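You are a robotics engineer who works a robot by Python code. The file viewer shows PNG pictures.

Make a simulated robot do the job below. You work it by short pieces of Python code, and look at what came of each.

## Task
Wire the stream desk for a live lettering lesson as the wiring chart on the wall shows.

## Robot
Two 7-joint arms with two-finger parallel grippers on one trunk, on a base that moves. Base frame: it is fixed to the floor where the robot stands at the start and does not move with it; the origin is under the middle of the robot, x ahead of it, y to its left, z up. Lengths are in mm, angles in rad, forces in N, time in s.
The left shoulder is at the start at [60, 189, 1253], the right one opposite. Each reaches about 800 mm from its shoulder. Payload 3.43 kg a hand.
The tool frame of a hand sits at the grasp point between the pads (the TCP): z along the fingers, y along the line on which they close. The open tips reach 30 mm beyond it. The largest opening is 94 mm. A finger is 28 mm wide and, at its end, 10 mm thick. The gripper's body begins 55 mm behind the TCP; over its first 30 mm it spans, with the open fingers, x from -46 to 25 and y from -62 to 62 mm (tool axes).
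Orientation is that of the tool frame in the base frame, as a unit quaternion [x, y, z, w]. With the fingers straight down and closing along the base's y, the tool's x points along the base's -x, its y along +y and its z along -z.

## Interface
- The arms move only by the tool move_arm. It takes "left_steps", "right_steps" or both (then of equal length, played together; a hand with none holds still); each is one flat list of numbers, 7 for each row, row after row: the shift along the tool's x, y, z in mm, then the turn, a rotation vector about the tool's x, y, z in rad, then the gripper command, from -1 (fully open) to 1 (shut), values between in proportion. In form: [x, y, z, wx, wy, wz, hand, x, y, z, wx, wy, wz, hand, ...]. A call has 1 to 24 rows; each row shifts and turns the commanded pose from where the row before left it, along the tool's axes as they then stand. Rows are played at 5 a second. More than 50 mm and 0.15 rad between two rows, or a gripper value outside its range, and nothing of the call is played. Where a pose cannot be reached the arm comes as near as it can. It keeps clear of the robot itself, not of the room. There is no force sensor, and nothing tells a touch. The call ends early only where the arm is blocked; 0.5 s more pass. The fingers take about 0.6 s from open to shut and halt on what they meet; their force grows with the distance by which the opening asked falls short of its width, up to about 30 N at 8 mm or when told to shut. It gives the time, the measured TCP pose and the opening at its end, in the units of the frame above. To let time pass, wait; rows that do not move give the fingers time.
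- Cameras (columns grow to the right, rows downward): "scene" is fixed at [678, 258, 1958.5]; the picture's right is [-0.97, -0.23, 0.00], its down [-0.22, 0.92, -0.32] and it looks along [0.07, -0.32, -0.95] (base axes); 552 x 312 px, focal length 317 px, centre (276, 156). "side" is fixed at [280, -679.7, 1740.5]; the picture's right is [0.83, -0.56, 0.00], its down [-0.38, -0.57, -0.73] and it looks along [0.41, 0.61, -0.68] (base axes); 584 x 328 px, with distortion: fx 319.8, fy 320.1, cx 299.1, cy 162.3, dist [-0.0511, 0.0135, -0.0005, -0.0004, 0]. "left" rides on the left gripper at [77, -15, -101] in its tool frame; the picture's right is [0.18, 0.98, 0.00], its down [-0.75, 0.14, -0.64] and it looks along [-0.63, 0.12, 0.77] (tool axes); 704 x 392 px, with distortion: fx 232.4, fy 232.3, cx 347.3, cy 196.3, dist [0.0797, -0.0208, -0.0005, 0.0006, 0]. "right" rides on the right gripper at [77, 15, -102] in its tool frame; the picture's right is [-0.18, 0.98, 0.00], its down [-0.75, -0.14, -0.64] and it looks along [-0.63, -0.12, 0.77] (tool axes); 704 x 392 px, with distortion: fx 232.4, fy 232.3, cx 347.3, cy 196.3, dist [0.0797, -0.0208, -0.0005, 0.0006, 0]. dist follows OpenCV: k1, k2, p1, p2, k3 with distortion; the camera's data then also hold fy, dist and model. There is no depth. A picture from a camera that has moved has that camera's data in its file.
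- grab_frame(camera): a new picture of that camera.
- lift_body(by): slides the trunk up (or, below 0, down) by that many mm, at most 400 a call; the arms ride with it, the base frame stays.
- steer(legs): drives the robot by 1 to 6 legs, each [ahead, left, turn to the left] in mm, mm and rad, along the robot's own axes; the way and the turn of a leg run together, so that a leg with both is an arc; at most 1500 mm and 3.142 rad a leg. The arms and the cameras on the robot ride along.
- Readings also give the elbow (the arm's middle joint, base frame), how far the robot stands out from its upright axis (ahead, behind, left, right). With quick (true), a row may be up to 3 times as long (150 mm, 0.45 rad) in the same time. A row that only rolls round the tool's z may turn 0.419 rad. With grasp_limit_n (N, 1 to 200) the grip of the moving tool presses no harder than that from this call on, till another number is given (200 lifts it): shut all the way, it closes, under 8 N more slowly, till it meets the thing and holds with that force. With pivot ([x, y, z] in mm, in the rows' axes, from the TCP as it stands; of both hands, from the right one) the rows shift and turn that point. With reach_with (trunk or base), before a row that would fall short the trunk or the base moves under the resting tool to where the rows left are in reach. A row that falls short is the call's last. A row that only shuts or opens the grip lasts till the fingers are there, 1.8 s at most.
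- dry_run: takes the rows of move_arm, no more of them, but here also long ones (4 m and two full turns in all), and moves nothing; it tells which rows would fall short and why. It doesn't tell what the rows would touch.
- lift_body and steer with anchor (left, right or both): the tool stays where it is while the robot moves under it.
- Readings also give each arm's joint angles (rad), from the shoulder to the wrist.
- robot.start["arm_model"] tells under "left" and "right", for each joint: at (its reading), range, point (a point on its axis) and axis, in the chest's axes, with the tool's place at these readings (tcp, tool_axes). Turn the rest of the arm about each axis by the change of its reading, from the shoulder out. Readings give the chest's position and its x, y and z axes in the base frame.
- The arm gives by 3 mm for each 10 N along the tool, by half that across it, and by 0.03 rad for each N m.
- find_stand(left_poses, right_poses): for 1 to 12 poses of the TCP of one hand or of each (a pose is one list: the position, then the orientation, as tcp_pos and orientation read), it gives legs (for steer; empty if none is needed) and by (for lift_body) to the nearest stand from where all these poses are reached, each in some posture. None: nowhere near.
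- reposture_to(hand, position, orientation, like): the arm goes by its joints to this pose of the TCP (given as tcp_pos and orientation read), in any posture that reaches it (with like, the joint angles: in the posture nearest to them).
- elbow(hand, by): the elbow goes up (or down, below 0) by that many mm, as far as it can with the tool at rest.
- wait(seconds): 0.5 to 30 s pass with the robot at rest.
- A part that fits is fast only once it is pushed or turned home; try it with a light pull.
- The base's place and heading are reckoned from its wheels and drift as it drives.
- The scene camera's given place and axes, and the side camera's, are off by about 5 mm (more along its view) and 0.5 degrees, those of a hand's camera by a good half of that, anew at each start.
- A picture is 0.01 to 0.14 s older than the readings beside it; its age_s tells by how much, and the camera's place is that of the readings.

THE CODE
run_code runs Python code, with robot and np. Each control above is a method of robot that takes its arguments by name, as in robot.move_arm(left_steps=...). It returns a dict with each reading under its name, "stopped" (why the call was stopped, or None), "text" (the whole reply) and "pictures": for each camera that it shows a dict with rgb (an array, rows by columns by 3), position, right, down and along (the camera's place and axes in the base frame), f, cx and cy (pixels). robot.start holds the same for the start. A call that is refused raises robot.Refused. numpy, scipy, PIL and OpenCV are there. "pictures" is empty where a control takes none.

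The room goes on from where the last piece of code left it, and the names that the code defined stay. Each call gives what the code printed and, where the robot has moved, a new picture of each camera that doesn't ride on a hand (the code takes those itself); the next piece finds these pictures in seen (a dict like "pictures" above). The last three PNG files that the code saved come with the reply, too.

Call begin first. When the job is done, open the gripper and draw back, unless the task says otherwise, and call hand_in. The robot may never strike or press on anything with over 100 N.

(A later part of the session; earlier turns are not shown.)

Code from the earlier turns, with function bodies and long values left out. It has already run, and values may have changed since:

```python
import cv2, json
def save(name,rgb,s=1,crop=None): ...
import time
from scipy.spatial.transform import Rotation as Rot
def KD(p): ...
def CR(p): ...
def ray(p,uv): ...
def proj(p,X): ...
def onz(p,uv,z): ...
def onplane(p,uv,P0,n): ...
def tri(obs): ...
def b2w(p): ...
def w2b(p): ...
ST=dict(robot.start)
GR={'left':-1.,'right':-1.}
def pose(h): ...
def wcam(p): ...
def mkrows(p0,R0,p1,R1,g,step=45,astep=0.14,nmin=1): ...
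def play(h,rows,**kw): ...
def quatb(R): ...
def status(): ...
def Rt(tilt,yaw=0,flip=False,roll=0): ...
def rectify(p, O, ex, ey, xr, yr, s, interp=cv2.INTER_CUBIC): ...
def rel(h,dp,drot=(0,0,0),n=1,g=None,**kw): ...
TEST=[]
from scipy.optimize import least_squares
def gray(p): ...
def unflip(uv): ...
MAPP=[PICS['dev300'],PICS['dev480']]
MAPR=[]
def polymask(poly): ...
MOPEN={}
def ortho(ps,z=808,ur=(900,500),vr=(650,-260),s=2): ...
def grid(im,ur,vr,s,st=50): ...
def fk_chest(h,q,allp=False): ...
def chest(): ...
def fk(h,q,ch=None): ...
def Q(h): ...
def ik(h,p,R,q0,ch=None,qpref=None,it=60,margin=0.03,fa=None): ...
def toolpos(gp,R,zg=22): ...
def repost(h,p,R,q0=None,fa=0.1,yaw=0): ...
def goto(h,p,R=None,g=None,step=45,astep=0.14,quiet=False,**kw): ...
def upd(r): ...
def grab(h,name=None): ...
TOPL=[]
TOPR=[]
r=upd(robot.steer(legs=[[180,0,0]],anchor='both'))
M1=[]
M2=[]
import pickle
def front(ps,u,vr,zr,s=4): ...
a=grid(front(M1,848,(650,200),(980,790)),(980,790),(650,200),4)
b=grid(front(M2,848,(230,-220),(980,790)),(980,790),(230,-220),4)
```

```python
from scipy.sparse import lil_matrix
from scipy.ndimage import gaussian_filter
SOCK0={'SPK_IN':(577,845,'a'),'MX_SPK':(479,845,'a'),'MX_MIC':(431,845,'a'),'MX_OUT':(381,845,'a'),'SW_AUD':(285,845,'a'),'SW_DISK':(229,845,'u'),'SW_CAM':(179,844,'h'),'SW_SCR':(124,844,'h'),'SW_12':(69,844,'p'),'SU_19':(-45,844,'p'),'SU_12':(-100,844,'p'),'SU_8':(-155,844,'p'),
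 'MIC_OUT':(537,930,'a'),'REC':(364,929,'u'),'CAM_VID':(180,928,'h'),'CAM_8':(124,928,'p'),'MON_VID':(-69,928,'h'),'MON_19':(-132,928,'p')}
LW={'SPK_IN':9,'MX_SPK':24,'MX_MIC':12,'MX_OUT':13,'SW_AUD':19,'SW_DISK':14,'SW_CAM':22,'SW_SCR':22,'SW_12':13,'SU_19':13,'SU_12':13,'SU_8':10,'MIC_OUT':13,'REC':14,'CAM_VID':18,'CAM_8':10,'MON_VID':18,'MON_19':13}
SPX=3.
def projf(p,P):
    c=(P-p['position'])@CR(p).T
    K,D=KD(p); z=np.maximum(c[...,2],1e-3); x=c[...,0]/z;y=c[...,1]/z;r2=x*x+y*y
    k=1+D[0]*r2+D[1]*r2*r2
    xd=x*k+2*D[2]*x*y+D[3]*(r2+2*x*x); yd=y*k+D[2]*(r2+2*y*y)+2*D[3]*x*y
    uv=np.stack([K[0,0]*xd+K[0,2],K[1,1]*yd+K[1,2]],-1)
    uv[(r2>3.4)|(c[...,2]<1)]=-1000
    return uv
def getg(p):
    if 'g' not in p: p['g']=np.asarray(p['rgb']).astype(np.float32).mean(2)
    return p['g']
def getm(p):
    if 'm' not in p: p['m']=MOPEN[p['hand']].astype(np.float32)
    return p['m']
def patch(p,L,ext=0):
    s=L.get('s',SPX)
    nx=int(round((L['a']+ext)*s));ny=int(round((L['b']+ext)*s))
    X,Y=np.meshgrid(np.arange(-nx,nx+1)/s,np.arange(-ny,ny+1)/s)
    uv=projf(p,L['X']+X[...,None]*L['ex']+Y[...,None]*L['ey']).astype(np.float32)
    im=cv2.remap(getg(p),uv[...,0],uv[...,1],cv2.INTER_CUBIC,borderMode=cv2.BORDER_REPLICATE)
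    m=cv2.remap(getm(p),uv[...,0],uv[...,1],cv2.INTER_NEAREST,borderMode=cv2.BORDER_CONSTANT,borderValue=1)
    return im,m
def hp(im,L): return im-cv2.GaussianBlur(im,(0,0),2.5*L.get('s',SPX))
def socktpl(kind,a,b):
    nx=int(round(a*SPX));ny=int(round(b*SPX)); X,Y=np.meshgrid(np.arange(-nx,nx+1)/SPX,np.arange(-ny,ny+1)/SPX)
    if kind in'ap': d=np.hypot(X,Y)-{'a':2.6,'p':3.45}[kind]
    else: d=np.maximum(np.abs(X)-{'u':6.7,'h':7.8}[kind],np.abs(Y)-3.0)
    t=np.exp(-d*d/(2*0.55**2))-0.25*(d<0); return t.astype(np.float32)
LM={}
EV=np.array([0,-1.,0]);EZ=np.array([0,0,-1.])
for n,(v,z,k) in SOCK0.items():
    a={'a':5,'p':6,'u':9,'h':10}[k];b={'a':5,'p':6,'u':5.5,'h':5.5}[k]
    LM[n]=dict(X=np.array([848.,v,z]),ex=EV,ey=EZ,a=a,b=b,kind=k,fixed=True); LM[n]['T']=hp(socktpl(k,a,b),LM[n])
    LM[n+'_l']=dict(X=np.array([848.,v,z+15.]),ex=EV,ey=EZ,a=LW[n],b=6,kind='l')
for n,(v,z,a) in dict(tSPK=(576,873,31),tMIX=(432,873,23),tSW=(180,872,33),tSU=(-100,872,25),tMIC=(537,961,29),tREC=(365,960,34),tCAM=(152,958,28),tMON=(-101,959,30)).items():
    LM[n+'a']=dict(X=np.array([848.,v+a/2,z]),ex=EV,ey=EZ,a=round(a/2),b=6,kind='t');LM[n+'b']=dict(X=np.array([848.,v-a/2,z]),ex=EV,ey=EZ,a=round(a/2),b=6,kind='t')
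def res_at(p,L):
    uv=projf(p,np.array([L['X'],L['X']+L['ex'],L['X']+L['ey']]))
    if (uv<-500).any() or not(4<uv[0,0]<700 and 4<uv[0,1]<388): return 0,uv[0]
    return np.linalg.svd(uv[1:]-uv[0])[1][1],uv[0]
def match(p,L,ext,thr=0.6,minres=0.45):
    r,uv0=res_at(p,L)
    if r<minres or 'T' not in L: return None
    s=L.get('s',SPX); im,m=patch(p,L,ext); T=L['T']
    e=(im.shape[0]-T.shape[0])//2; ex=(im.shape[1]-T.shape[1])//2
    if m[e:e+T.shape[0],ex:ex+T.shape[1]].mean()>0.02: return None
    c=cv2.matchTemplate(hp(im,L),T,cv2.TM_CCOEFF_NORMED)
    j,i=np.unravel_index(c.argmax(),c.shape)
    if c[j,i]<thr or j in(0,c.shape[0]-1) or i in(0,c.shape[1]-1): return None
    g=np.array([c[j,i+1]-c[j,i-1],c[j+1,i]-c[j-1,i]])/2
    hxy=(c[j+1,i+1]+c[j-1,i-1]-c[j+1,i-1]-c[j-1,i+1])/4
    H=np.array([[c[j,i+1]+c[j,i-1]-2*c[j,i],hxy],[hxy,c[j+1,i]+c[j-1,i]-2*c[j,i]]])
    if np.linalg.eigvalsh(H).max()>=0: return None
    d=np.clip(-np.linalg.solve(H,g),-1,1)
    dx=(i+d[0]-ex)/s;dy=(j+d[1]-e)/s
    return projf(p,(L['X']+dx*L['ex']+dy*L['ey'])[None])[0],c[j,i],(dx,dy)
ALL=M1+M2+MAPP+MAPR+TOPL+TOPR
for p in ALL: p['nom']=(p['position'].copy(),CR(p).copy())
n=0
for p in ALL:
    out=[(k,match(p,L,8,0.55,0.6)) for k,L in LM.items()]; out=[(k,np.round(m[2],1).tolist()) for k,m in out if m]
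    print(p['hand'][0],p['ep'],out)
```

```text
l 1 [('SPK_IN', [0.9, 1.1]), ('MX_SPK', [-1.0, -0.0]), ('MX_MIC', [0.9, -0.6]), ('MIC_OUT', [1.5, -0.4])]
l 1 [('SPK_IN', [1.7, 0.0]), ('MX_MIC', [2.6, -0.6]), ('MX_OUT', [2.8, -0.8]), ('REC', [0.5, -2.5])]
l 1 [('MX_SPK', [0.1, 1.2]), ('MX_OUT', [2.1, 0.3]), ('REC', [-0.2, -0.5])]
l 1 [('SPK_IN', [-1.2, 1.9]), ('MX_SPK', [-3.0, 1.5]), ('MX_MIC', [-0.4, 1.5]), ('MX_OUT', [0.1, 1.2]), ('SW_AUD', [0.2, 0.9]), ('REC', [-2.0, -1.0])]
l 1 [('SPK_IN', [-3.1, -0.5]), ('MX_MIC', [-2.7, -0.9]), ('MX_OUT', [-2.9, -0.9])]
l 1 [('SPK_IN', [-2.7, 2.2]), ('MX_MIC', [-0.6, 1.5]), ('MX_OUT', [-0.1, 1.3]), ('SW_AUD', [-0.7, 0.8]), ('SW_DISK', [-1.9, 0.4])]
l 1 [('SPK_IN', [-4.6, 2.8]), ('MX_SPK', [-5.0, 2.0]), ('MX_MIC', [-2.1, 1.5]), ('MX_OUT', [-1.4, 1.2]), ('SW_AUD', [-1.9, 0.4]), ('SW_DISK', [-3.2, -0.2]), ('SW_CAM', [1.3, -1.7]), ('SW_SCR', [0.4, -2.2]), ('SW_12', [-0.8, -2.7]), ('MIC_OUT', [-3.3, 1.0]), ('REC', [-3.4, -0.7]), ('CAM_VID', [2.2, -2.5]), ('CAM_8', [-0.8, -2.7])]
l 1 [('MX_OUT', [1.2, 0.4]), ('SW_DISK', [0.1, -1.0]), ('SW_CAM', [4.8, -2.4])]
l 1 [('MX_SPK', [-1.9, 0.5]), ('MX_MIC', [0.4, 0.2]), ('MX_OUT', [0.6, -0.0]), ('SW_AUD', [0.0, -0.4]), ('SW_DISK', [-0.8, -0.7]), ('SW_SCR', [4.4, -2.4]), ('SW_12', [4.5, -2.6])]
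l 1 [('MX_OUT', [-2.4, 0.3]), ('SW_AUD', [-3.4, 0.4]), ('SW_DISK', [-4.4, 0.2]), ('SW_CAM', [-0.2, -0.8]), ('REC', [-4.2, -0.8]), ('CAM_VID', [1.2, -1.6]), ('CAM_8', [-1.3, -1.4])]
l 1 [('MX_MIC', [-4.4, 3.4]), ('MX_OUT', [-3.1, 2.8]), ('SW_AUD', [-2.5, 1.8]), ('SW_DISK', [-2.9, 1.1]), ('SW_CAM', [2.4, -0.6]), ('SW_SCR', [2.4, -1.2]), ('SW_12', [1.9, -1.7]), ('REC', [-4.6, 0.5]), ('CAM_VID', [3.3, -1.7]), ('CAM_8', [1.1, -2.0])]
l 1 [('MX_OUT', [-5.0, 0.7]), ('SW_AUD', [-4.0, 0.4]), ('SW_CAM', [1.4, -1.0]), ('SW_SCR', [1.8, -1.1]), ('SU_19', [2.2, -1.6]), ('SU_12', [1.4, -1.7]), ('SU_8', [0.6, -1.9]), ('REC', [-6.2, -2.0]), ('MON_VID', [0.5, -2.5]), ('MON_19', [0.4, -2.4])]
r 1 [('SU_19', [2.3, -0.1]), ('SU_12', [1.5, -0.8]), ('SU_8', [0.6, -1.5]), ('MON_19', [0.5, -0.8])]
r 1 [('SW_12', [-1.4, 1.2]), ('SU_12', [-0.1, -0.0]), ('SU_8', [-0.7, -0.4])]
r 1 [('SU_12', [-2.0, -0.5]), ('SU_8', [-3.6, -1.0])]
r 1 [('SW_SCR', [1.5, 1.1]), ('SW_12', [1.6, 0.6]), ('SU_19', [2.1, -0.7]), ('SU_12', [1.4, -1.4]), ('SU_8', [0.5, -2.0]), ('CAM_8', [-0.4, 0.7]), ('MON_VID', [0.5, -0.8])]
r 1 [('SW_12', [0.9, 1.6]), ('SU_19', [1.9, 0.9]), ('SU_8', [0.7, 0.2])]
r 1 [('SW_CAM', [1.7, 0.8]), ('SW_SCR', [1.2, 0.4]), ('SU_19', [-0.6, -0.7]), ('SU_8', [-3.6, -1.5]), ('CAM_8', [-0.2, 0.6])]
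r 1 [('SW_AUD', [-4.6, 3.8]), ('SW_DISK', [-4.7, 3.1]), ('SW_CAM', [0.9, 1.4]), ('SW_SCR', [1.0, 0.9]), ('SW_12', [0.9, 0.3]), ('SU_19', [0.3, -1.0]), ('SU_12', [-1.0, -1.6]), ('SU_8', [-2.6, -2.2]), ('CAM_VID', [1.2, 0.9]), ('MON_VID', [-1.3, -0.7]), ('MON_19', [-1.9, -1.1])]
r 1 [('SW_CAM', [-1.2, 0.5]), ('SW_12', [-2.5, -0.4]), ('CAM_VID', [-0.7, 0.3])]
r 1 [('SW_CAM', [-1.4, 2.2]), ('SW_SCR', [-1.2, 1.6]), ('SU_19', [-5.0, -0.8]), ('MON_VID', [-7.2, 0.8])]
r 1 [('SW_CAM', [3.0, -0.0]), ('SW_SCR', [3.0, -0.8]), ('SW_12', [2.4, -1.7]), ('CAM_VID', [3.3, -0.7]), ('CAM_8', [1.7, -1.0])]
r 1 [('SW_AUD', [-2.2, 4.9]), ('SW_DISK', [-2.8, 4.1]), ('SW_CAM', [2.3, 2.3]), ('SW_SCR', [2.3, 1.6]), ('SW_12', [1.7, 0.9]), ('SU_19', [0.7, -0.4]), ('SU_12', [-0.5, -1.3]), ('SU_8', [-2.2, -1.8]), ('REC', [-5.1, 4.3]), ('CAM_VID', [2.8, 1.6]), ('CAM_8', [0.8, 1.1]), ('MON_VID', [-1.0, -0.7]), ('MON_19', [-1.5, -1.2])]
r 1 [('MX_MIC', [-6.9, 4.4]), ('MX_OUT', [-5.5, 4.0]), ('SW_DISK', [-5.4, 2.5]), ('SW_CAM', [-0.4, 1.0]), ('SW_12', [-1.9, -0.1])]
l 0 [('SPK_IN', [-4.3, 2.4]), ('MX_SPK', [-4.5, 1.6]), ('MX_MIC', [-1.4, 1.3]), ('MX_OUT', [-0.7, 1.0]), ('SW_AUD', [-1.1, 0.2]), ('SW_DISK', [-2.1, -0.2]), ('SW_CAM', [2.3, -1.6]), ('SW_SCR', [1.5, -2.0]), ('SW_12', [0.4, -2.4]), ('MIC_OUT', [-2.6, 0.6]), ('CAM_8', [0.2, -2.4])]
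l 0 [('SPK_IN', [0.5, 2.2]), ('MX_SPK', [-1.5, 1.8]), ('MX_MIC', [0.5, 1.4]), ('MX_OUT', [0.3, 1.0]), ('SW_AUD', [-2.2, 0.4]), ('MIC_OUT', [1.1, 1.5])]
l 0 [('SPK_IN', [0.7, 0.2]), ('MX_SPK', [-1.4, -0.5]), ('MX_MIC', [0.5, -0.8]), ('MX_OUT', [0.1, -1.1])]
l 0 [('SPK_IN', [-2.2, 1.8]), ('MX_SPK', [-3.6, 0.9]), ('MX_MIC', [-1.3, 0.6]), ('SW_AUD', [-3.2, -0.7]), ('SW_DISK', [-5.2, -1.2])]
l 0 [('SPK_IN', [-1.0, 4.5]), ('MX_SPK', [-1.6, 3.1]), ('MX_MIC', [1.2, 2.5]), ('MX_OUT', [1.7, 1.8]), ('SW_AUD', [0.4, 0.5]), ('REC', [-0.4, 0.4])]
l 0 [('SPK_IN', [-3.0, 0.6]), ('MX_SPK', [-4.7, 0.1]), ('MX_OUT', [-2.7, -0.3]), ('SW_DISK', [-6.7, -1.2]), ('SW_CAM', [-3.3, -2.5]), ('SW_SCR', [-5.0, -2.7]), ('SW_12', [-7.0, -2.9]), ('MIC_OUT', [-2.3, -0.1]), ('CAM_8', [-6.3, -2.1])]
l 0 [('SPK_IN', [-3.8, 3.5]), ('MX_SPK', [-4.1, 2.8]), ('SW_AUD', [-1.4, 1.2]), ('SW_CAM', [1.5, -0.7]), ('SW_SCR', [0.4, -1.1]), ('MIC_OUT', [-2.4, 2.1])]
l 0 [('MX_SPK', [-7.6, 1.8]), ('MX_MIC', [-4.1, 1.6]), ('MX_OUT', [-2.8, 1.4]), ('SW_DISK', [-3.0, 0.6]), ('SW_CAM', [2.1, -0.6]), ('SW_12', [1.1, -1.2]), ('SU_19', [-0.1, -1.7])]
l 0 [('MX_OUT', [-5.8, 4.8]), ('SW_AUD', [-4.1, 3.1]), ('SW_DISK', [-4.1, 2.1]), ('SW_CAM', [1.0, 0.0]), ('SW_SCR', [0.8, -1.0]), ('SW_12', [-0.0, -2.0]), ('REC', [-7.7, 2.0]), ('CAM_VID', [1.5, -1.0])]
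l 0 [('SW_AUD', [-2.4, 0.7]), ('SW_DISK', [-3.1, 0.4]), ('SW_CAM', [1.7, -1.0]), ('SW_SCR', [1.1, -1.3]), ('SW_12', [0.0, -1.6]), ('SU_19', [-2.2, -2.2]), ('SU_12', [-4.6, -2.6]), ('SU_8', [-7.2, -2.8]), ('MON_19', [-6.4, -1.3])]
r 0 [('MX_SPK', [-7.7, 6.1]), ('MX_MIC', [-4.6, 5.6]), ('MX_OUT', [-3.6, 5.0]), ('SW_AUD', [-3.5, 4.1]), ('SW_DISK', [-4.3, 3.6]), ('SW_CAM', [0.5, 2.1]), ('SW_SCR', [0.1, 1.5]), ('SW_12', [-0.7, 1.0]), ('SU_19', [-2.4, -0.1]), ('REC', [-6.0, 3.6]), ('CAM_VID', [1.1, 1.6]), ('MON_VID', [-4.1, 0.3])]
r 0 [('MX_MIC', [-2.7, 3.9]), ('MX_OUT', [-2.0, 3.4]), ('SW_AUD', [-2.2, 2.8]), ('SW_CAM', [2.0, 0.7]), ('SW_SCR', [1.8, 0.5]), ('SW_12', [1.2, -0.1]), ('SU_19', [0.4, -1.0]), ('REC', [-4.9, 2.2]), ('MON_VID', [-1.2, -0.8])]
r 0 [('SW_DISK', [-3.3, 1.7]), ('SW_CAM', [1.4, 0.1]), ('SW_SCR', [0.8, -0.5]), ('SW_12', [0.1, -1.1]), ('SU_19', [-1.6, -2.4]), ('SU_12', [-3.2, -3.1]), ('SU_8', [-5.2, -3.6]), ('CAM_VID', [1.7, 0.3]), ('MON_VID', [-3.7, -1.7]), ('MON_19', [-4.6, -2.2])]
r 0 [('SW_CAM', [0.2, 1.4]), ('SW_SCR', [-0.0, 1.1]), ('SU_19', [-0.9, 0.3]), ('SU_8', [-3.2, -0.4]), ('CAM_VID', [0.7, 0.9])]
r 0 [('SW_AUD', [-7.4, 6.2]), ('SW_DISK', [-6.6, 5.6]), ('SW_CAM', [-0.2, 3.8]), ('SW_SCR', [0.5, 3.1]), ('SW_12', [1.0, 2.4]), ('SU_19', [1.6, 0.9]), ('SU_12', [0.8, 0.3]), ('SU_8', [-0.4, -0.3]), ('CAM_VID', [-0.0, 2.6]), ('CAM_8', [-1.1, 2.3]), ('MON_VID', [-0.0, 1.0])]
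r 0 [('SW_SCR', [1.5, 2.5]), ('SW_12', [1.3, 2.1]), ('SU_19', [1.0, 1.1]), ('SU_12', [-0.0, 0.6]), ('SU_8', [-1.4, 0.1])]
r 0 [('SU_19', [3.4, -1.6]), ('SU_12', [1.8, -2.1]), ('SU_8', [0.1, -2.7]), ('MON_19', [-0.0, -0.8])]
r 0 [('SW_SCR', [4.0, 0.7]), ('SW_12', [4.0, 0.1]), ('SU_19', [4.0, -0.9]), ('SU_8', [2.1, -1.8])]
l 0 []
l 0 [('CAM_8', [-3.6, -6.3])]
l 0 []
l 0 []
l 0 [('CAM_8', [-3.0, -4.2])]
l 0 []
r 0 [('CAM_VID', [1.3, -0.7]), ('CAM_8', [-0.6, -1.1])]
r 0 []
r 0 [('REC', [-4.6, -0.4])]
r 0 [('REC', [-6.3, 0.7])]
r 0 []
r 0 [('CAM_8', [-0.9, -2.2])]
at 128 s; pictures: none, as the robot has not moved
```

```python
HE={'left':np.zeros(6),'right':np.zeros(6)}  # correction in the camera frame: t, rotvec
EP0=np.zeros(6)
def setpose(p,pos,C): p['position']=pos;p['right'],p['down'],p['along']=C[0],C[1],C[2]
def predicted(p,he=None,ep=None):
    pos,C=p['nom']; he=HE[p['hand']] if he is None else he
    pos=pos+C.T@he[:3]; C=cv2.Rodrigues(he[3:])[0].T@C
    if p.get('ep',1)==0:
        ep=EP0 if ep is None else ep; Re=cv2.Rodrigues(ep[3:])[0]; c0=np.array([700,200,900.]); pos=Re@(pos-c0)+c0+ep[:3]; C=C@Re.T
    return pos,C
K_,D_=KD(M1[0])
def projn(c):
    z=np.maximum(c[...,2],1e-3); x=c[...,0]/z;y=c[...,1]/z;r2=x*x+y*y;D=D_;K=K_
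    k=1+D[0]*r2+D[1]*r2*r2
    return np.stack([K[0,0]*(x*k+2*D[2]*x*y+D[3]*(r2+2*x*x))+K[0,2],K[1,1]*(y*k+D[2]*(r2+2*y*y)+2*D[3]*x*y)+K[1,2]],-1)
def runba(ps,obs,iters=25):
    global EP0
    from collections import Counter
    cnt=Counter(o[1] for o in obs); names=[k for k in LM if cnt[k]>=3]; ix={k:i for i,k in enumerate(names)}
    obs=[o for o in obs if o[1] in ix]
    ci=np.array([o[0] for o in obs]);li=np.array([ix[o[1]] for o in obs]);uv=np.array([o[2] for o in obs]);sg=np.array([o[3] for o in obs])
    P0=np.array([p['position'] for p in ps]);C0=np.array([CR(p) for p in ps]);X0=np.array([LM[k]['X'] for k in names])
    NP=np.array([p['nom'][0] for p in ps]);NC=np.array([p['nom'][1] for p in ps]);hl=np.array([p['hand']=='right' for p in ps]).astype(int);e0=np.array([p.get('ep',1)==0 for p in ps])
    nc=len(ps);nl=len(names);desk=np.array([LM[k]['kind']=='d' for k in names]);di=np.where(desk)[0]
    def unpack(x): return x[:6*nc].reshape(nc,6),x[6*nc:6*nc+3*nl].reshape(nl,3),x[-21:-9].reshape(2,6),x[-9:-3],x[-3:]
    def cams(c): return P0+c[:,:3],C0@Rot.from_rotvec(c[:,3:]/200).as_matrix().transpose(0,2,1)
    def f(x):
        c,dX,he,ep,pl=unpack(x);P,C=cams(c);X=X0+dX
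        r=(projn(np.einsum('nij,nj->ni',C[ci],X[li]-P[ci]))-uv)/sg[:,None]
        n=np.linalg.norm(r,axis=1,keepdims=True); r=r*np.sqrt(4*np.log1p(n*n/4))/(n+1e-9)
        pp=NP+np.einsum('nji,nj->ni',NC,he[hl,:3]);pc=Rot.from_rotvec(he[hl,3:]/200).as_matrix().transpose(0,2,1)@NC
        Re=Rot.from_rotvec(ep[3:]/200).as_matrix();c0=np.array([700,200,900.])
        pp[e0]=(pp[e0]-c0)@Re.T+c0+ep[:3];pc[e0]=pc[e0]@Re.T
        r2=np.hstack([(P-pp)/0.9,Rot.from_matrix(C.transpose(0,2,1)@pc).as_rotvec()/0.003])
        r3=np.r_[(he[:,:3]/3).ravel(),(he[:,3:]/200/0.006).ravel(),ep[:3]/20,ep[3:]/200/0.03]
        r4=(X[di,2]-805-pl[0]-pl[1]*(X[di,0]-700)/300-pl[2]*(X[di,1]-200)/300)/0.1
        return np.r_[r.ravel(),r2.ravel(),r3,r4,dX.ravel()/30]
    x=np.zeros(6*nc+3*nl+21); x[-21:-9]=np.r_[HE['left'][:3],HE['left'][3:]*200,HE['right'][:3],HE['right'][3:]*200]; x[-9:-3]=np.r_[EP0[:3],EP0[3:]*200]
    S=lil_matrix((len(f(x)),len(x)),dtype=int)
    for k in range(len(obs)):
        S[2*k:2*k+2,6*ci[k]:6*ci[k]+6]=1;S[2*k:2*k+2,6*nc+3*li[k]:6*nc+3*li[k]+3]=1
    o=2*len(obs)
    for k in range(nc): S[o+6*k:o+6*k+6,6*k:6*k+6]=1;S[o+6*k:o+6*k+6,len(x)-21:len(x)-3]=1
    o+=6*nc;S[o:o+18,len(x)-21:len(x)-3]=1;o+=18
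    for k,d in enumerate(di): S[o+k,6*nc+3*d:6*nc+3*d+3]=1;S[o+k,len(x)-3:]=1
    o+=len(di)
    for k in range(3*nl): S[o+k,6*nc+k]=1
    from scipy.optimize._numdiff import approx_derivative,group_columns
    S=S.tocsr();gr=group_columns(S);lam=1e-4
    for it in range(iters):
        r=f(x);J=approx_derivative(f,x,method='2-point',abs_step=1e-5,sparsity=(S,gr));H=(J.T@J).toarray();g=J.T@r
        for _ in range(8):
            dx=-np.linalg.solve(H+lam*np.eye(len(x)),g)
            if (f(x+dx)**2).sum()<(r**2).sum(): lam/=5;break
            lam=lam*10+1e-3
        x=x+dx
        if np.abs(dx).max()<0.005:break
    c,dX,he,ep,pl=unpack(x);P,C=cams(c)
    for i,p in enumerate(ps): setpose(p,P[i],C[i])
    for i,k in enumerate(names): LM[k]['X']=X0[i]+dX[i];LM[k]['n']=cnt[k]
    HE['left']=np.r_[he[0,:3],he[0,3:]/200];HE['right']=np.r_[he[1,:3],he[1,3:]/200];EP0=np.r_[ep[:3],ep[3:]/200]
    e=np.linalg.norm(projn(np.einsum('nij,nj->ni',C[ci],(X0+dX)[li]-P[ci]))-uv,axis=1)
    r2=f(x)[2*len(obs):2*len(obs)+6*nc].reshape(nc,6)
    print('obs',len(obs),'lm',nl,'med px',np.median(e).round(3),'90%',np.percentile(e,90).round(2),'pose noise',r2.std(0)*[.9,.9,.9,3,3,3],'HE',he,'EP',ep,'plane',pl,'it',it)
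    return pl
def collect(ps,ext,thr=0.6,minres=0.5,kinds=None):
    obs=[]
    for i,p in enumerate(ps):
        for k,L in LM.items():
            if kinds and L['kind'] not in kinds: continue
            m=match(p,L,ext,thr,minres)
            if m: obs.append((i,k,m[0],0.4 if L['kind']=='d' else 0.15,m[2]))
    return obs
def mktpl(ps,kinds,single=False):
    for k,L in LM.items():
        if L.get('fixed') or L['kind'] not in kinds: continue
        c=[]
        for p in ps:
            r,_=res_at(p,L)
            if r<0.5: continue
            im,m=patch(p,L,6)
            e=int(round(6*L.get('s',SPX)))
            if m[e:-e,e:-e].mean()>0.0: continue
            if L['kind']=='d' and woodfrac(p,L)<0.995: continue
            t=hp(im,L)[e:-e,e:-e]; c.append((min(r,1.6),t/t.std()))
        if len(c)<2: L.pop('T',None);continue
        c.sort(key=lambda a:-a[0]); c=c[:1] if single else c[:8]
        L['T']=(np.median([t for r,t in c],axis=0) if len(c)>4 else np.mean([t for r,t in c],axis=0)).astype(np.float32)
t0=time.time()
PS=M1+M2+MAPP+MAPR
runba(PS,collect(PS,8,0.55,0.6))
for n in SOCK0: LM[n+'_l']['X']=LM[n]['X']+[0,0,15]
for k,s in dict(tSPK='SPK_IN',tMIX='MX_MIC',tSW='SW_CAM',tSU='SU_12',tMIC='MIC_OUT',tREC='REC',tCAM='CAM_8',tMON='MON_19').items():
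    for e in'ab': LM[k+e]['X'][0]=LM[s]['X'][0]
for it in range(2):
    mktpl(PS,'lt'); runba(PS,collect(PS,3))
for n in SOCK0: print(n,LM[n]['X'],LM[n+'_l']['X'],LM[n].get('n'))
print(time.time()-t0)
```

```text
obs 271 lm 18 med px 0.05 90% 0.11 pose noise [0.68 0.69 0.57 1.25 1.05 3.06] HE [[ 0.81 -1.14  3.98 -0.79 -0.93  0.31]
 [-0.85  2.34  2.47  0.34 -0.85  0.92]] EP [-1.06  0.11  0.38  0.13  0.02 -0.34] plane [0. 0. 0.] it 16
obs 713 lm 52 med px 0.035 90% 0.09 pose noise [0.69 0.79 0.59 1.37 1.16 4.06] HE [[ 0.7  -1.07  4.31 -0.61 -0.88  0.28]
 [-0.69  2.36  2.94  0.44 -0.9   0.89]] EP [-1.1   0.01  0.41  0.13  0.07 -0.27] plane [0. 0. 0.] it 5
obs 715 lm 52 med px 0.035 90% 0.09 pose noise [0.69 0.8  0.59 1.37 1.16 4.1 ] HE [[ 0.69 -1.08  4.31 -0.61 -0.87  0.28]
 [-0.69  2.34  2.94  0.44 -0.91  0.89]] EP [-1.1   0.    0.41  0.13  0.08 -0.26] plane [0. 0. 0.] it 2
SPK_IN [849.61 576.17 843.86] [850.01 576.39 858.7 ] 13
MX_SPK [850.13 481.28 843.86] [850.53 481.44 858.67] 17
MX_MIC [850.38 431.36 843.87] [850.75 431.42 858.72] 19
MX_OUT [850.64 381.43 843.87] [851.01 381.44 858.73] 22
SW_AUD [851.05 286.57 843.94] [851.46 286.49 858.75] 20
SW_DISK [851.34 231.62 843.98] [851.71 231.57 858.81] 19
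SW_CAM [851.73 176.73 843.97] [852.   176.78 858.85] 23
SW_SCR [851.97 121.83 843.98] [852.27 121.97 858.82] 23
SW_12 [852.22  66.95 844.02] [852.54  66.85 858.87] 22
SU_19 [852.76 -47.8  844.05] [853.06 -47.95 858.9 ] 20
SU_12 [ 853.04 -102.68  844.09] [ 853.34 -102.73  858.91] 13
SU_8 [ 853.31 -157.58  844.08] [ 853.65 -157.7   858.86] 16
MIC_OUT [849.85 536.29 928.76] [850.2  536.51 943.75] 7
REC [850.64 366.45 928.83] [851.01 366.78 943.79] 12
CAM_VID [851.56 176.76 928.85] [851.97 176.82 943.77] 14
CAM_8 [851.9  122.86 928.85] [852.24 122.75 943.82] 9
MON_VID [852.88 -70.74 928.89] [853.15 -70.98 943.88] 9
MON_19 [ 853.08 -134.46  928.92] [ 853.35 -134.69  943.86] 7
9.74012541770935
at 128 s; pictures: none, as the robot has not moved
```

```python
def woodmask(p):
    if 'wood' not in p:
        im=cv2.GaussianBlur(np.asarray(p['rgb']),(0,0),0.7); hsv=cv2.cvtColor(im,cv2.COLOR_RGB2HSV_FULL).astype(np.float32)
        H=hsv[...,0]*360/256
        p['wood']=((H>15)&(H<48)&(hsv[...,1]>45)&(hsv[...,2]>25)).astype(np.float32)
    return p['wood']
def woodfrac(p,L):
    X,Y=np.meshgrid(np.linspace(-L['a']-4,L['a']+4,30),np.linspace(-L['b']-4,L['b']+4,30))
    uv=projf(p,L['X']+X[...,None]*L['ex']+Y[...,None]*L['ey']).astype(np.float32)
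    return cv2.remap(woodmask(p),uv[...,0],uv[...,1],cv2.INTER_NEAREST,borderValue=0).mean()
PS=M1+M2+MAPP+MAPR+TOPL+TOPR
for p in TOPL+TOPR: setpose(p,*predicted(p))
# desk height from the photo consistency of a clear strip
for z in(799,801,803,804,805,806,807,809):
    L=dict(X=np.array([800,500,z*1.]),ex=EV,ey=np.array([-1.,0,0]),a=60,b=22,s=1.5)
    ts=[]
    for p in M1+MAPP:
        im,m=patch(p,L)
        if m.mean()==0 and res_at(p,L)[0]>0.4: t=hp(im,L);ts.append(t/t.std())
    print(z,len(ts),np.mean(ts,0).std())
im=ortho(TOPL+TOPR,z=804,s=2).astype(np.float32).mean(2)
save('o.png',np.clip(128+8*(im-cv2.GaussianBlur(im,(0,0),5)),0,255))
```

```text
799 4 0.72565514
801 4 0.7849158
803 4 0.84192544
804 4 0.86149293
805 4 0.85621786
806 4 0.83370054
807 4 0.80492574
809 4 0.70311564
at 128 s; pictures: o.png
```

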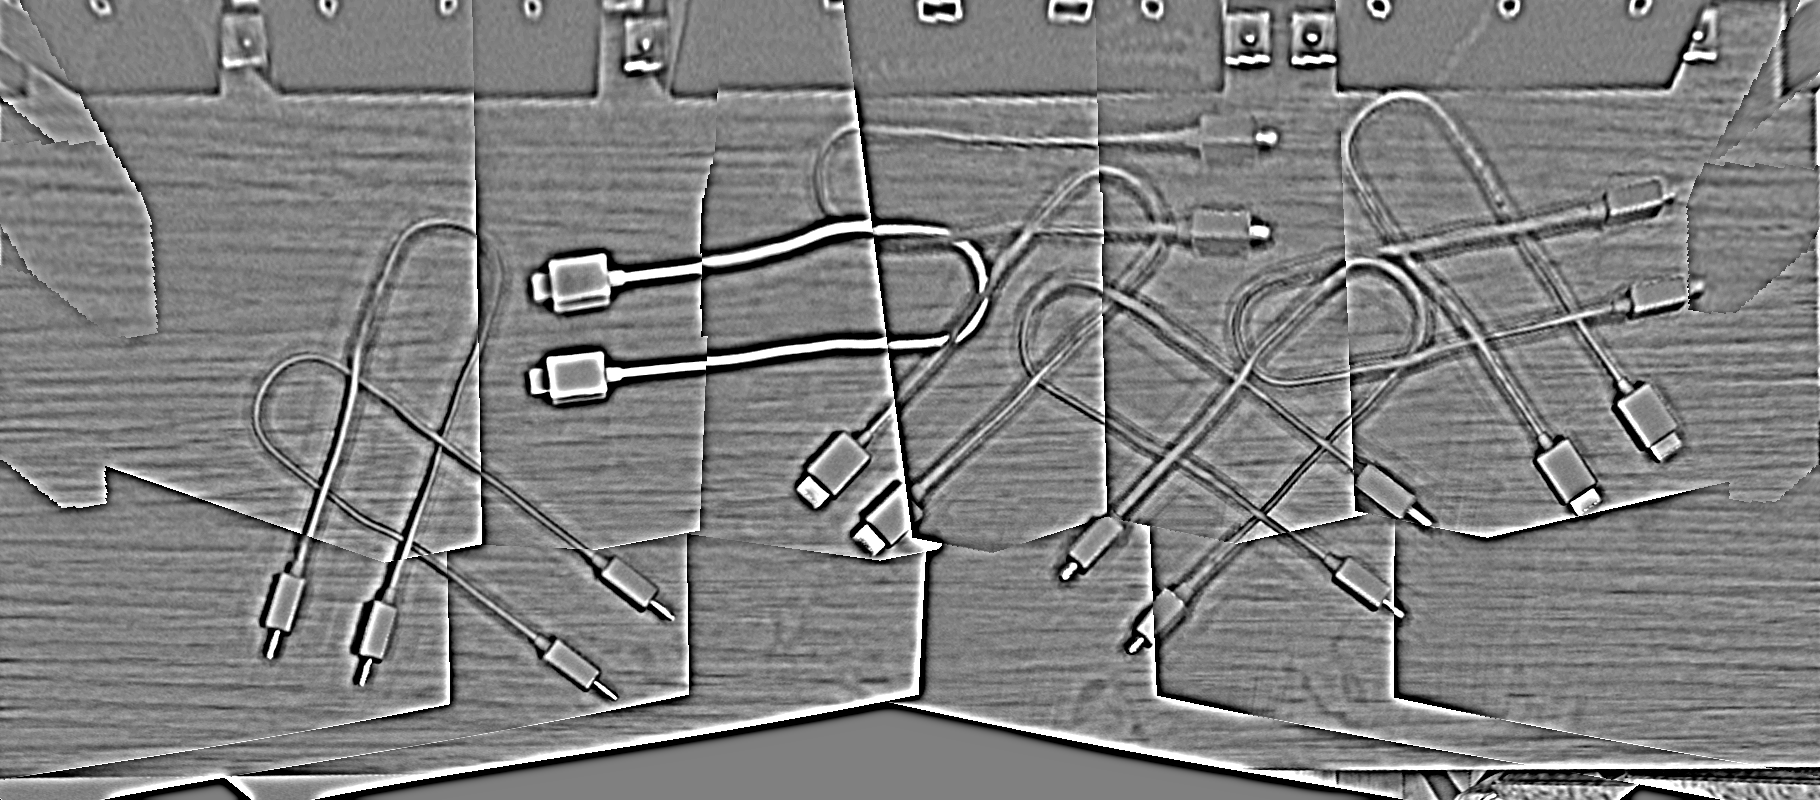

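```python
ZD=804.0
for k,L in LM.items():
    L['ex']=np.array([0.005,-1,0.])
mktpl(M1+M2+MAPP+MAPR,'lt')
MOUNT={}
for h,ps in(('left',M1),('right',M2)):
    ts=[p['tcp'][1].T@(p['nom'][0]-p['tcp'][0]) for p in ps]; Rs=Rot.from_matrix([p['nom'][1]@p['tcp'][1] for p in ps]).mean().as_matrix()
    t=np.mean(ts,0); print(h,t,np.std(ts,0))
    t=t+Rs.T@HE[h][:3]; Rs=cv2.Rodrigues(HE[h][3:])[0].T@Rs
    MOUNT[h]=(t,Rs); print(t)
def camtool(p):
    t,Rs=MOUNT[p['hand']]; R=CR(p).T@Rs; return p['position']-R@t,R
def localize(p,verbose=False,exclude=()):
    if 'nom' not in p: p['nom']=(p['position'].copy(),CR(p).copy())
    P0,C0=predicted(p); setpose(p,P0,C0); x=np.zeros(6); p['loc']=0
    for ext,thr in((5,0.7),(2,0.7)):
        ob=[]
        for k,L in LM.items():
            if k in exclude: continue
            m=match(p,L,ext,thr,0.5)
            if m: ob.append((k,m[0],m[1]))
        if len(ob)<2: return p
        X=np.array([LM[k]['X'] for k,_,_ in ob]);uv=np.array([o[1] for o in ob]);sg=np.array([0.06 if o[2]>0.85 else 0.15 for o in ob])[:,None]
        def cam(x): return P0+x[:3],C0@cv2.Rodrigues(x[3:]/200)[0].T
        def f(x,sc=1):
            P,C=cam(x); r=(projn((X-P)@C.T)-uv)/sg/sc
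            n=np.linalg.norm(r,axis=1,keepdims=True); r=r*np.sqrt(4*np.log1p(n*n/4))/(n+1e-9)
            return np.r_[r.ravel(),x[:3]/1.0,x[3:]/200/np.array([.002,.002,.005])]
        x=least_squares(f,x,args=(8,)).x; s=least_squares(f,x); x=s.x; setpose(p,*cam(x))
    e=np.linalg.norm(projn((X-p['position'])@CR(p).T)-uv,axis=1)
    p['loc']=int((e<0.4).sum()); p['cov']=np.linalg.inv(s.jac.T@s.jac); p['ob']=[o[0] for o in ob]
    if verbose: print('loc',p['hand'],p['loc'],'of',len(ob),'med',np.median(e).round(2),'dx',x[:3],'drot',x[3:]*5,'sd',np.sqrt(np.diag(p['cov']))[:3])
    return p
ds=[(0,0,0),(0,0,0),(0,-1,0),(0,-1,0),(0,-1,0),(0,1,0),(0,1,0),(0,1,0),(0,0,1),(0,0,1),(0,0,-1),(0,0,-1),(0,-20,0),(0,20,0),(0,-20,0),(0,20,0)]
for d,t in zip(ds,TEST):
    localize(t); P,R=camtool(t); print(d,t['loc'],P,np.round(Rot.from_matrix(R@Rt(45).T).as_rotvec()*1000,1),'reading',t['tcp'][0])
```

```text
left [  76.65  -13.87 -102.03] [0.81 0.59 0.72]
[ 74.86 -12.84 -98.03]
right [  77.9    14.08 -100.82] [0.83 0.71 0.64]
[  74.4    12.72 -100.07]
(0, 0, 0) 16 [771.41 480.79 930.24] [ 0.2 -2.5 -0.6] reading [772.23 480.93 930.5 ]
(0, 0, 0) 16 [771.51 480.56 930.39] [ 0.4 -2.  -0.5] reading [772.38 480.77 930.5 ]
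(0, -1, 0) 16 [770.67 479.67 930.03] [ 0.3 -2.3 -0.4] reading [770.27 478.45 928.8 ]
(0, -1, 0) 16 [769.3  479.23 930.78] [ 0.3 -3.  -0.5] reading [770.11 480.7  931.6 ]
(0, -1, 0) 16 [769.21 479.17 931.5 ] [ 0.3 -2.2 -0.6] reading [769.91 480.64 931.6 ]
(0, 1, 0) 16 [769.23 479.57 931.95] [ 0.2 -1.6 -0.7] reading [770.01 479.31 931.8 ]
(0, 1, 0) 16 [769.49 480.27 931.81] [ 0.3 -2.7 -0.7] reading [770.63 481.38 932.3 ]
(0, 1, 0) 17 [769.09 481.98 931.79] [ 0.3 -3.  -1. ] reading [768.99 481.61 931.8 ]
(0, 0, 1) 17 [768.76 482.79 932.66] [ 0.4 -2.7 -0.6] reading [770.51 483.12 932.1 ]
(0, 0, 1) 18 [768.65 482.98 933.31] [ 0.2 -3.  -0.1] reading [770.36 483.28 933.2 ]
(0, 0, -1) 17 [768.49 482.76 933.23] [ 0.1 -2.3 -0.5] reading [769.03 482.15 931.8 ]
(0, 0, -1) 16 [767.64 482.92 931.59] [ 0.5 -2.2 -1.3] reading [768.19 482.51 931.3 ]
(0, -20, 0) 16 [767.44 465.2  931.95] [ 1.4 -2.7 -0.6] reading [769.3  463.92 931.4 ]
(0, 20, 0) 17 [768.49 481.62 932.12] [-1.  -3.6 -0.6] reading [768.42 483.11 932.9 ]
(0, -20, 0) 16 [768.66 463.65 931.89] [ 1.  -2.8  0.9] reading [771.37 463.3  932.4 ]
(0, 20, 0) 16 [768.2  484.52 931.49] [-0.9 -2.6 -1.8] reading [768.97 483.38 932.3 ]
at 128 s; pictures: none, as the robot has not moved
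```

```python
def look(h,verbose=False,name=None): return localize(grab(h,name),verbose)
def wait(s=0.5): return upd(robot.wait(seconds=s))
goto('left',[790,435,870],Rt(35),quiet=True); wait()
P0,R0=camtool(look('left',True))
for d in [(0,0,0),(0,0,0),(1,0,0),(1,0,0),(0,1,0),(0,-1,0),(0,-0.5,0),(0,0,-1),(0,0,1),(0,0,0.5),(5,0,0),(5,0,0),(-10,0,0),(10,0,0),(-10,0,0)]:
    rel('left',d); P1,R1=camtool(look('left')); t1=ST['t'];wait(); P2,R2=camtool(look('left'))
    print(d,'now',P1-P0,'settled',P2-P0,np.round(Rot.from_matrix(R2@R0.T).as_rotvec()*1000,1),'chest',chest()[0],t1); P0,R0=P2,R2
```

```text
loc left 10 of 10 med 0.02 dx [ 0.05 -0.4  -0.65] drot [-0.18  0.1  -1.07] sd [0.09 0.06 0.26]
(0, 0, 0) now [ 0.17  0.05 -0.08] settled [ 0.14  0.07 -0.08] [-0. -0. -0.] chest [ 292.79  194.85 1253.7 ] 130.8
(0, 0, 0) now [-0.03 -0.   -0.01] settled [-0.01 -0.03 -0.01] [ 0. -0.  0.] chest [ 292.7   194.83 1253.7 ] 131.6
(1, 0, 0) now [0.17 0.01 0.02] settled [0.48 0.07 0.24] [ 0.1 -0.2  0. ] chest [ 292.7   194.83 1253.7 ] 132.7
(1, 0, 0) now [ 1.07 -0.32  0.12] settled [ 1.15 -0.76  0.23] [-0.1  0.9 -0.1] chest [ 292.79  194.85 1253.7 ] 134.0
(0, 1, 0) now [0.33 0.78 0.11] settled [-0.11  0.93  0.25] [-0.  -0.1  0.3] chest [ 292.79  194.85 1253.7 ] 135.2
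(0, -1, 0) now [ 0.06 -0.22 -0.01] settled [ 0.12 -0.67  0.1 ] [-0.  -0.  -0.1] chest [ 292.79  194.85 1253.7 ] 136.1
(0, -0.5, 0) now [ 0.07 -0.19  0.02] settled [ 0.13 -0.63  0.12] [-0.   0.2 -0.1] chest [ 292.79  194.85 1253.7 ] 137.0
(0, 0, -1) now [ 0.01 -0.62 -1.56] settled [ 0.04 -0.63 -1.91] [-0.  -0.4 -0.2] chest [ 292.7   194.83 1253.7 ] 138.0
(0, 0, 1) now [-0.16  0.07  0.57] settled [-0.41  0.18  1.03] [ 0.1 -0.9  0.2] chest [ 292.79  194.85 1253.7 ] 139.0
(0, 0, 0.5) now [-0.03 -0.    0.01] settled [-0.04  0.    0.01] [0. 0. 0.] chest [ 292.7   194.83 1253.7 ] 139.8
(5, 0, 0) now [5.12 0.92 1.14] settled [5.88 0.48 1.  ] [-0.1  0.1 -0.2] chest [ 292.79  194.85 1253.7 ] 141.0
(5, 0, 0) now [4.37 0.5  1.13] settled [5.03 0.09 0.75] [0.1 0.5 0.1] chest [ 292.79  194.85 1253.7 ] 142.1
(-10, 0, 0) now [-9.9  -0.18 -0.46] settled [-9.9  -0.27 -0.84] [-0.3  0.8 -0.1] chest [ 292.7   194.83 1253.7 ] 143.3
(10, 0, 0) now [8.55 0.78 0.52] settled [9.16 0.66 0.73] [ 0.4 -0.6  0.3] chest [ 292.82  194.76 1253.7 ] 144.4
(-10, 0, 0) now [-9.77 -0.32  0.31] settled [-10.39  -0.06   0.43] [-0.2 -0.4  0. ] chest [ 292.7   194.83 1253.7 ] 145.6
at 146 s; pictures: scene, side
```

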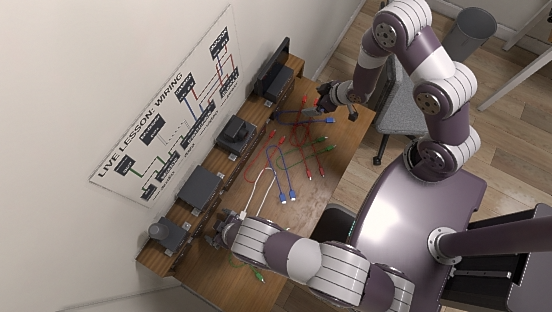

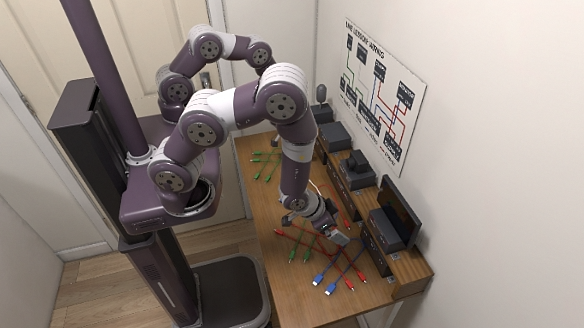

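```python
def gw(w): return float(np.clip(1-2*w/94.,-1,1))
def grip(h,w=None,n=1,**kw):
    GR[h]=1. if w is None else gw(w)
    r=upd(robot.move_arm(**{h+'_steps':[0,0,0,0,0,0,GR[h]]*n},**kw)); return ST[h+'_grip_width']
goto('left',[790,330,865],Rt(35),quiet=True); print(grip('left',14))
print(grip('right'))
goto('right',[780,100,920],Rt(35,30),quiet=True)
goto('right',[800,190,890],Rt(35,35)); wait()
a=grab('left');b=grab('right')
save('l.png',a['rgb'][::-1,::-1],2);save('r.png',b['rgb'][::-1,::-1],2)
```

```text
13.9
0.0
 right at [798.86 190.55 889.7 ] err [-1.14  0.55 -0.3 ] rot [0.0, 0.003, -0.003] w 0.0 q [-0.32  1.1   0.27  1.67 -0.34 -0.51  0.06] t 153.2 []
at 154 s; pictures: scene, side, l.png, r.png
```

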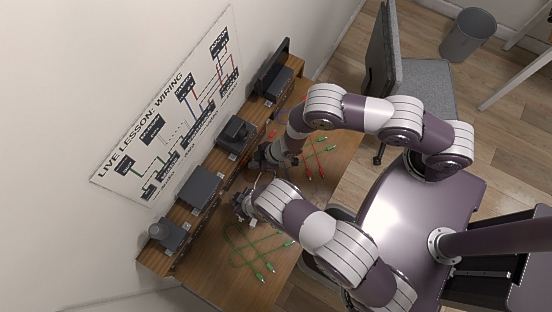

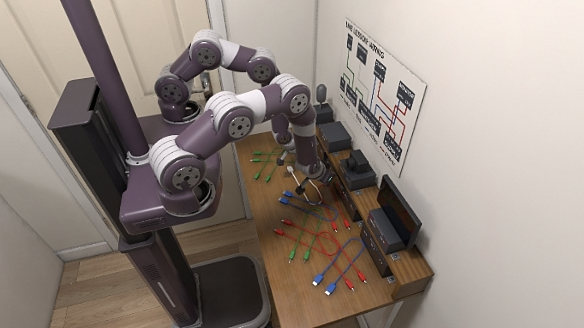

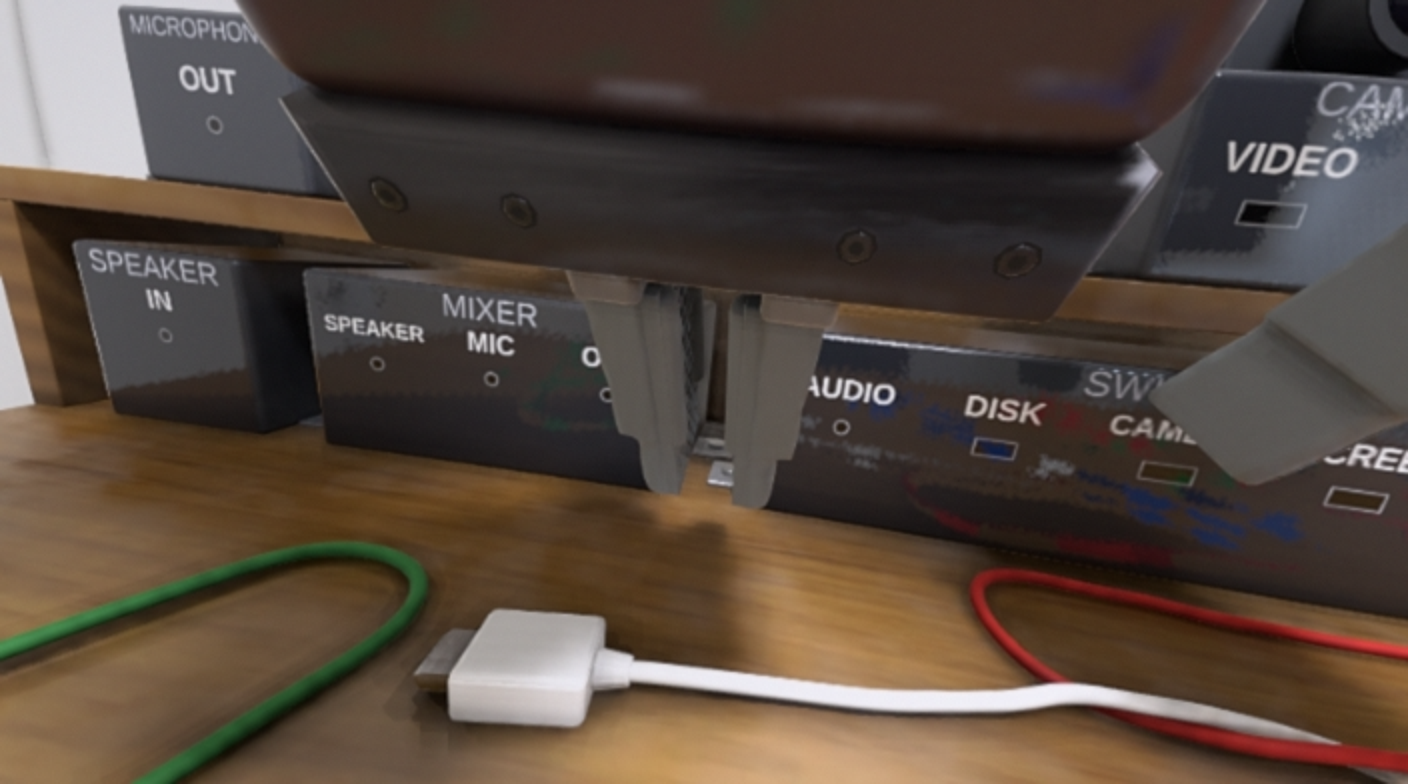

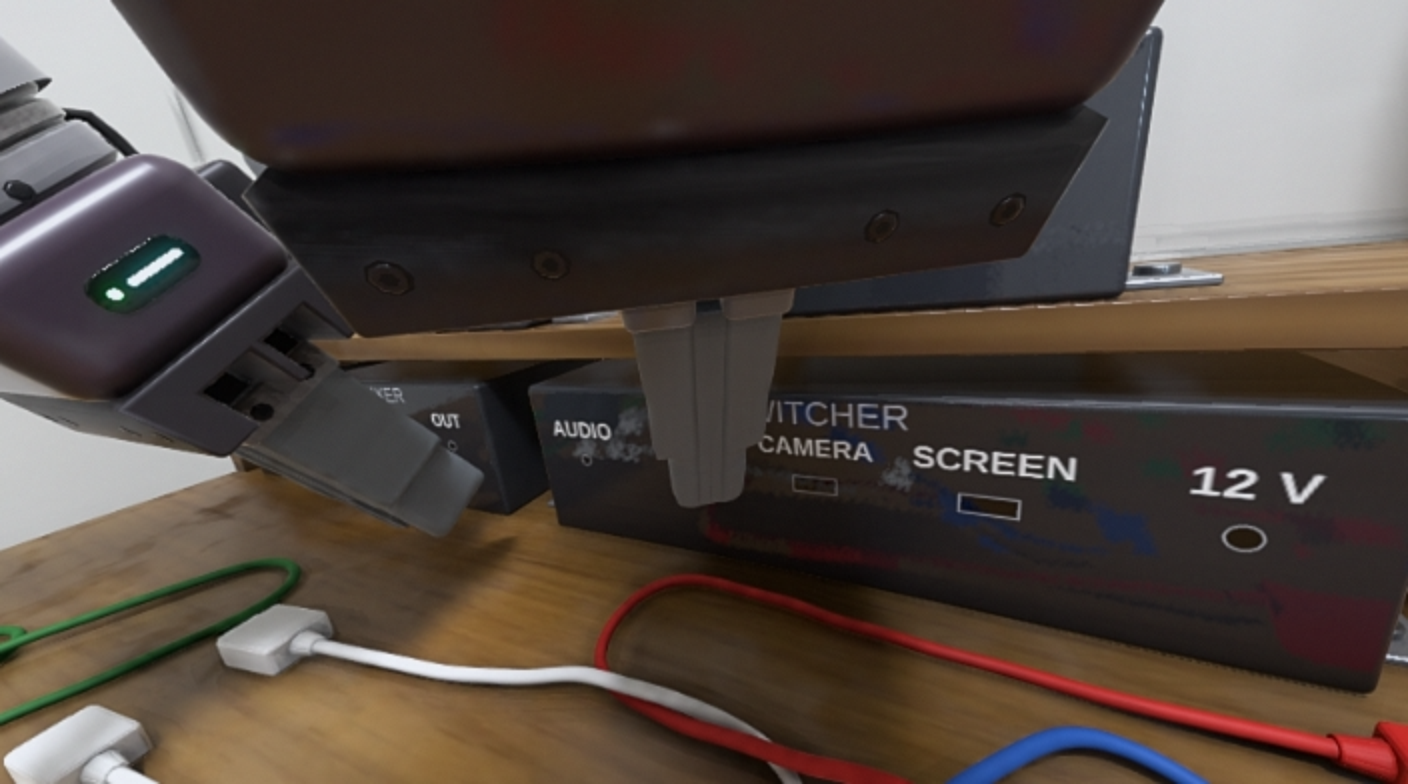

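```python
def up2raw(pts): return np.array([[703.5,391.5]])-np.array(pts,float)/2
MBODY={'left':cv2.dilate(polymask(up2raw([(234,0),(262,50),(305,87),(280,98),(378,247),(1055,320),(1160,175),(1140,145),(1200,100),(1266,0)])),np.ones((7,7))),
       'right':cv2.dilate(polymask(up2raw([(112,0),(200,125),(263,168),(243,197),(360,338),(1028,257),(1108,120),(1088,103),(1130,60),(1168,0)])),np.ones((7,7)))}
def box(x0,x1,y0,y1,z0,z1): return np.array([[x,y,z] for x in(x0,x1) for y in(y0,y1) for z in(z0,z1)],float)
def fingerboxes(w):
    out=[]
    for s in(1,-1):
        out+=[box(-14.5,14.5,s*w/2,s*(w/2+10.5),10,31),box(-15,15,s*w/2,s*(w/2+16),-40,15),box(-16,16,s*w/2,s*(w/2+19),-60,-30)]
    return out
def tool2px(h,P):
    t,Rs=MOUNT[h]; return projn((np.array(P,float)-t)@Rs.T)
def gmask(h,w,dil=5):
    m=np.zeros((392,704),np.uint8)
    for b in fingerboxes(w): cv2.fillConvexPoly(m,cv2.convexHull(np.round(tool2px(h,b)).astype(np.int32)),1)
    return np.maximum(cv2.dilate(m,np.ones((dil,dil))),MBODY[h])
def getm(p):
    if 'm' not in p: p['m']=(MOPEN[p['hand']] if p.get('w',94)>90 else gmask(p['hand'],p['w'])).astype(np.float32)
    return p['m']
localize(a,True);localize(b,True)
def toolview(obs,P,R,y,xr=(50,-50),zr=(-30,60),s=8):
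    im=np.ascontiguousarray(rectify(obs,P+R[:,1]*y,R[:,0],R[:,2],xr,zr,s))
    for x in range(-50,51,10):
        for z in range(-30,61,10): cv2.drawMarker(im,(int(abs(x-xr[0])*s),int((z-zr[0])*s)),(255,255,0) if (x or z) else (255,0,0),0,7,1)
    return im
P,R=camtool(a);print(P,pose('left')[0]); P2,R2=camtool(b);print(P2,pose('right')[0])
def gam(im,g=0.7): return (255*(np.asarray(im)/255.)**g).astype(np.uint8)
save('f.png',gam(np.hstack([toolview(b,P,R,-17),toolview(a,P2,R2,10)])))
def zoom(p,c,half=40,s=8,lines=(),g=0.8,hy=None):
    hy=hy or half
    # upright zoom round pixel c; lines: list of (Nx2 px, colour)
    M=np.array([[-s,0,s*(c[0]+half)],[0,-s,s*(c[1]+hy)]],float)
    im=gam(cv2.warpAffine(np.asarray(p['rgb']),M,(int(2*half*s),int(2*hy*s)),flags=cv2.INTER_CUBIC),g)
    for uv,col in lines:
        q=np.array(uv)@M[:,:2].T+M[:,2]
        if len(q)==1: cv2.drawMarker(im,tuple(np.round(q[0]).astype(int).tolist()),col,0,9,1)
        else: cv2.polylines(im,[np.round(q*16).astype(np.int32)],False,col,1,cv2.LINE_AA,4)
    return im
def fl(h,w): return [(tool2px(h,[[14,s*w/2,-30],[14,s*w/2,30],[-14,s*w/2,30],[-14,s*w/2,-30]]),(0,255,0)) for s in(1,-1)]+[(tool2px(h,[[0,0,0]]),(255,0,0))]
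save('f2.png',np.hstack([zoom(a,tool2px('left',[0,0,10]),50,7,fl('left',13.9)),zoom(b,tool2px('right',[0,0,10]),50,7,fl('right',0))]))
```

```text
loc left 22 of 22 med 0.05 dx [0.27 1.28 1.03] drot [ 1.87  0.86 -1.83] sd [0.01 0.04 0.05]
loc right 10 of 10 med 0.03 dx [ 0.84 -1.16  1.04] drot [-0.55 -0.53  0.03] sd [0.13 0.06 0.25]
[790.23 330.17 863.14] [788.93 330.5  863.2 ]
[799.63 190.84 890.25] [799.19 191.18 889.8 ]
at 154 s; pictures: f.png, f2.png
```

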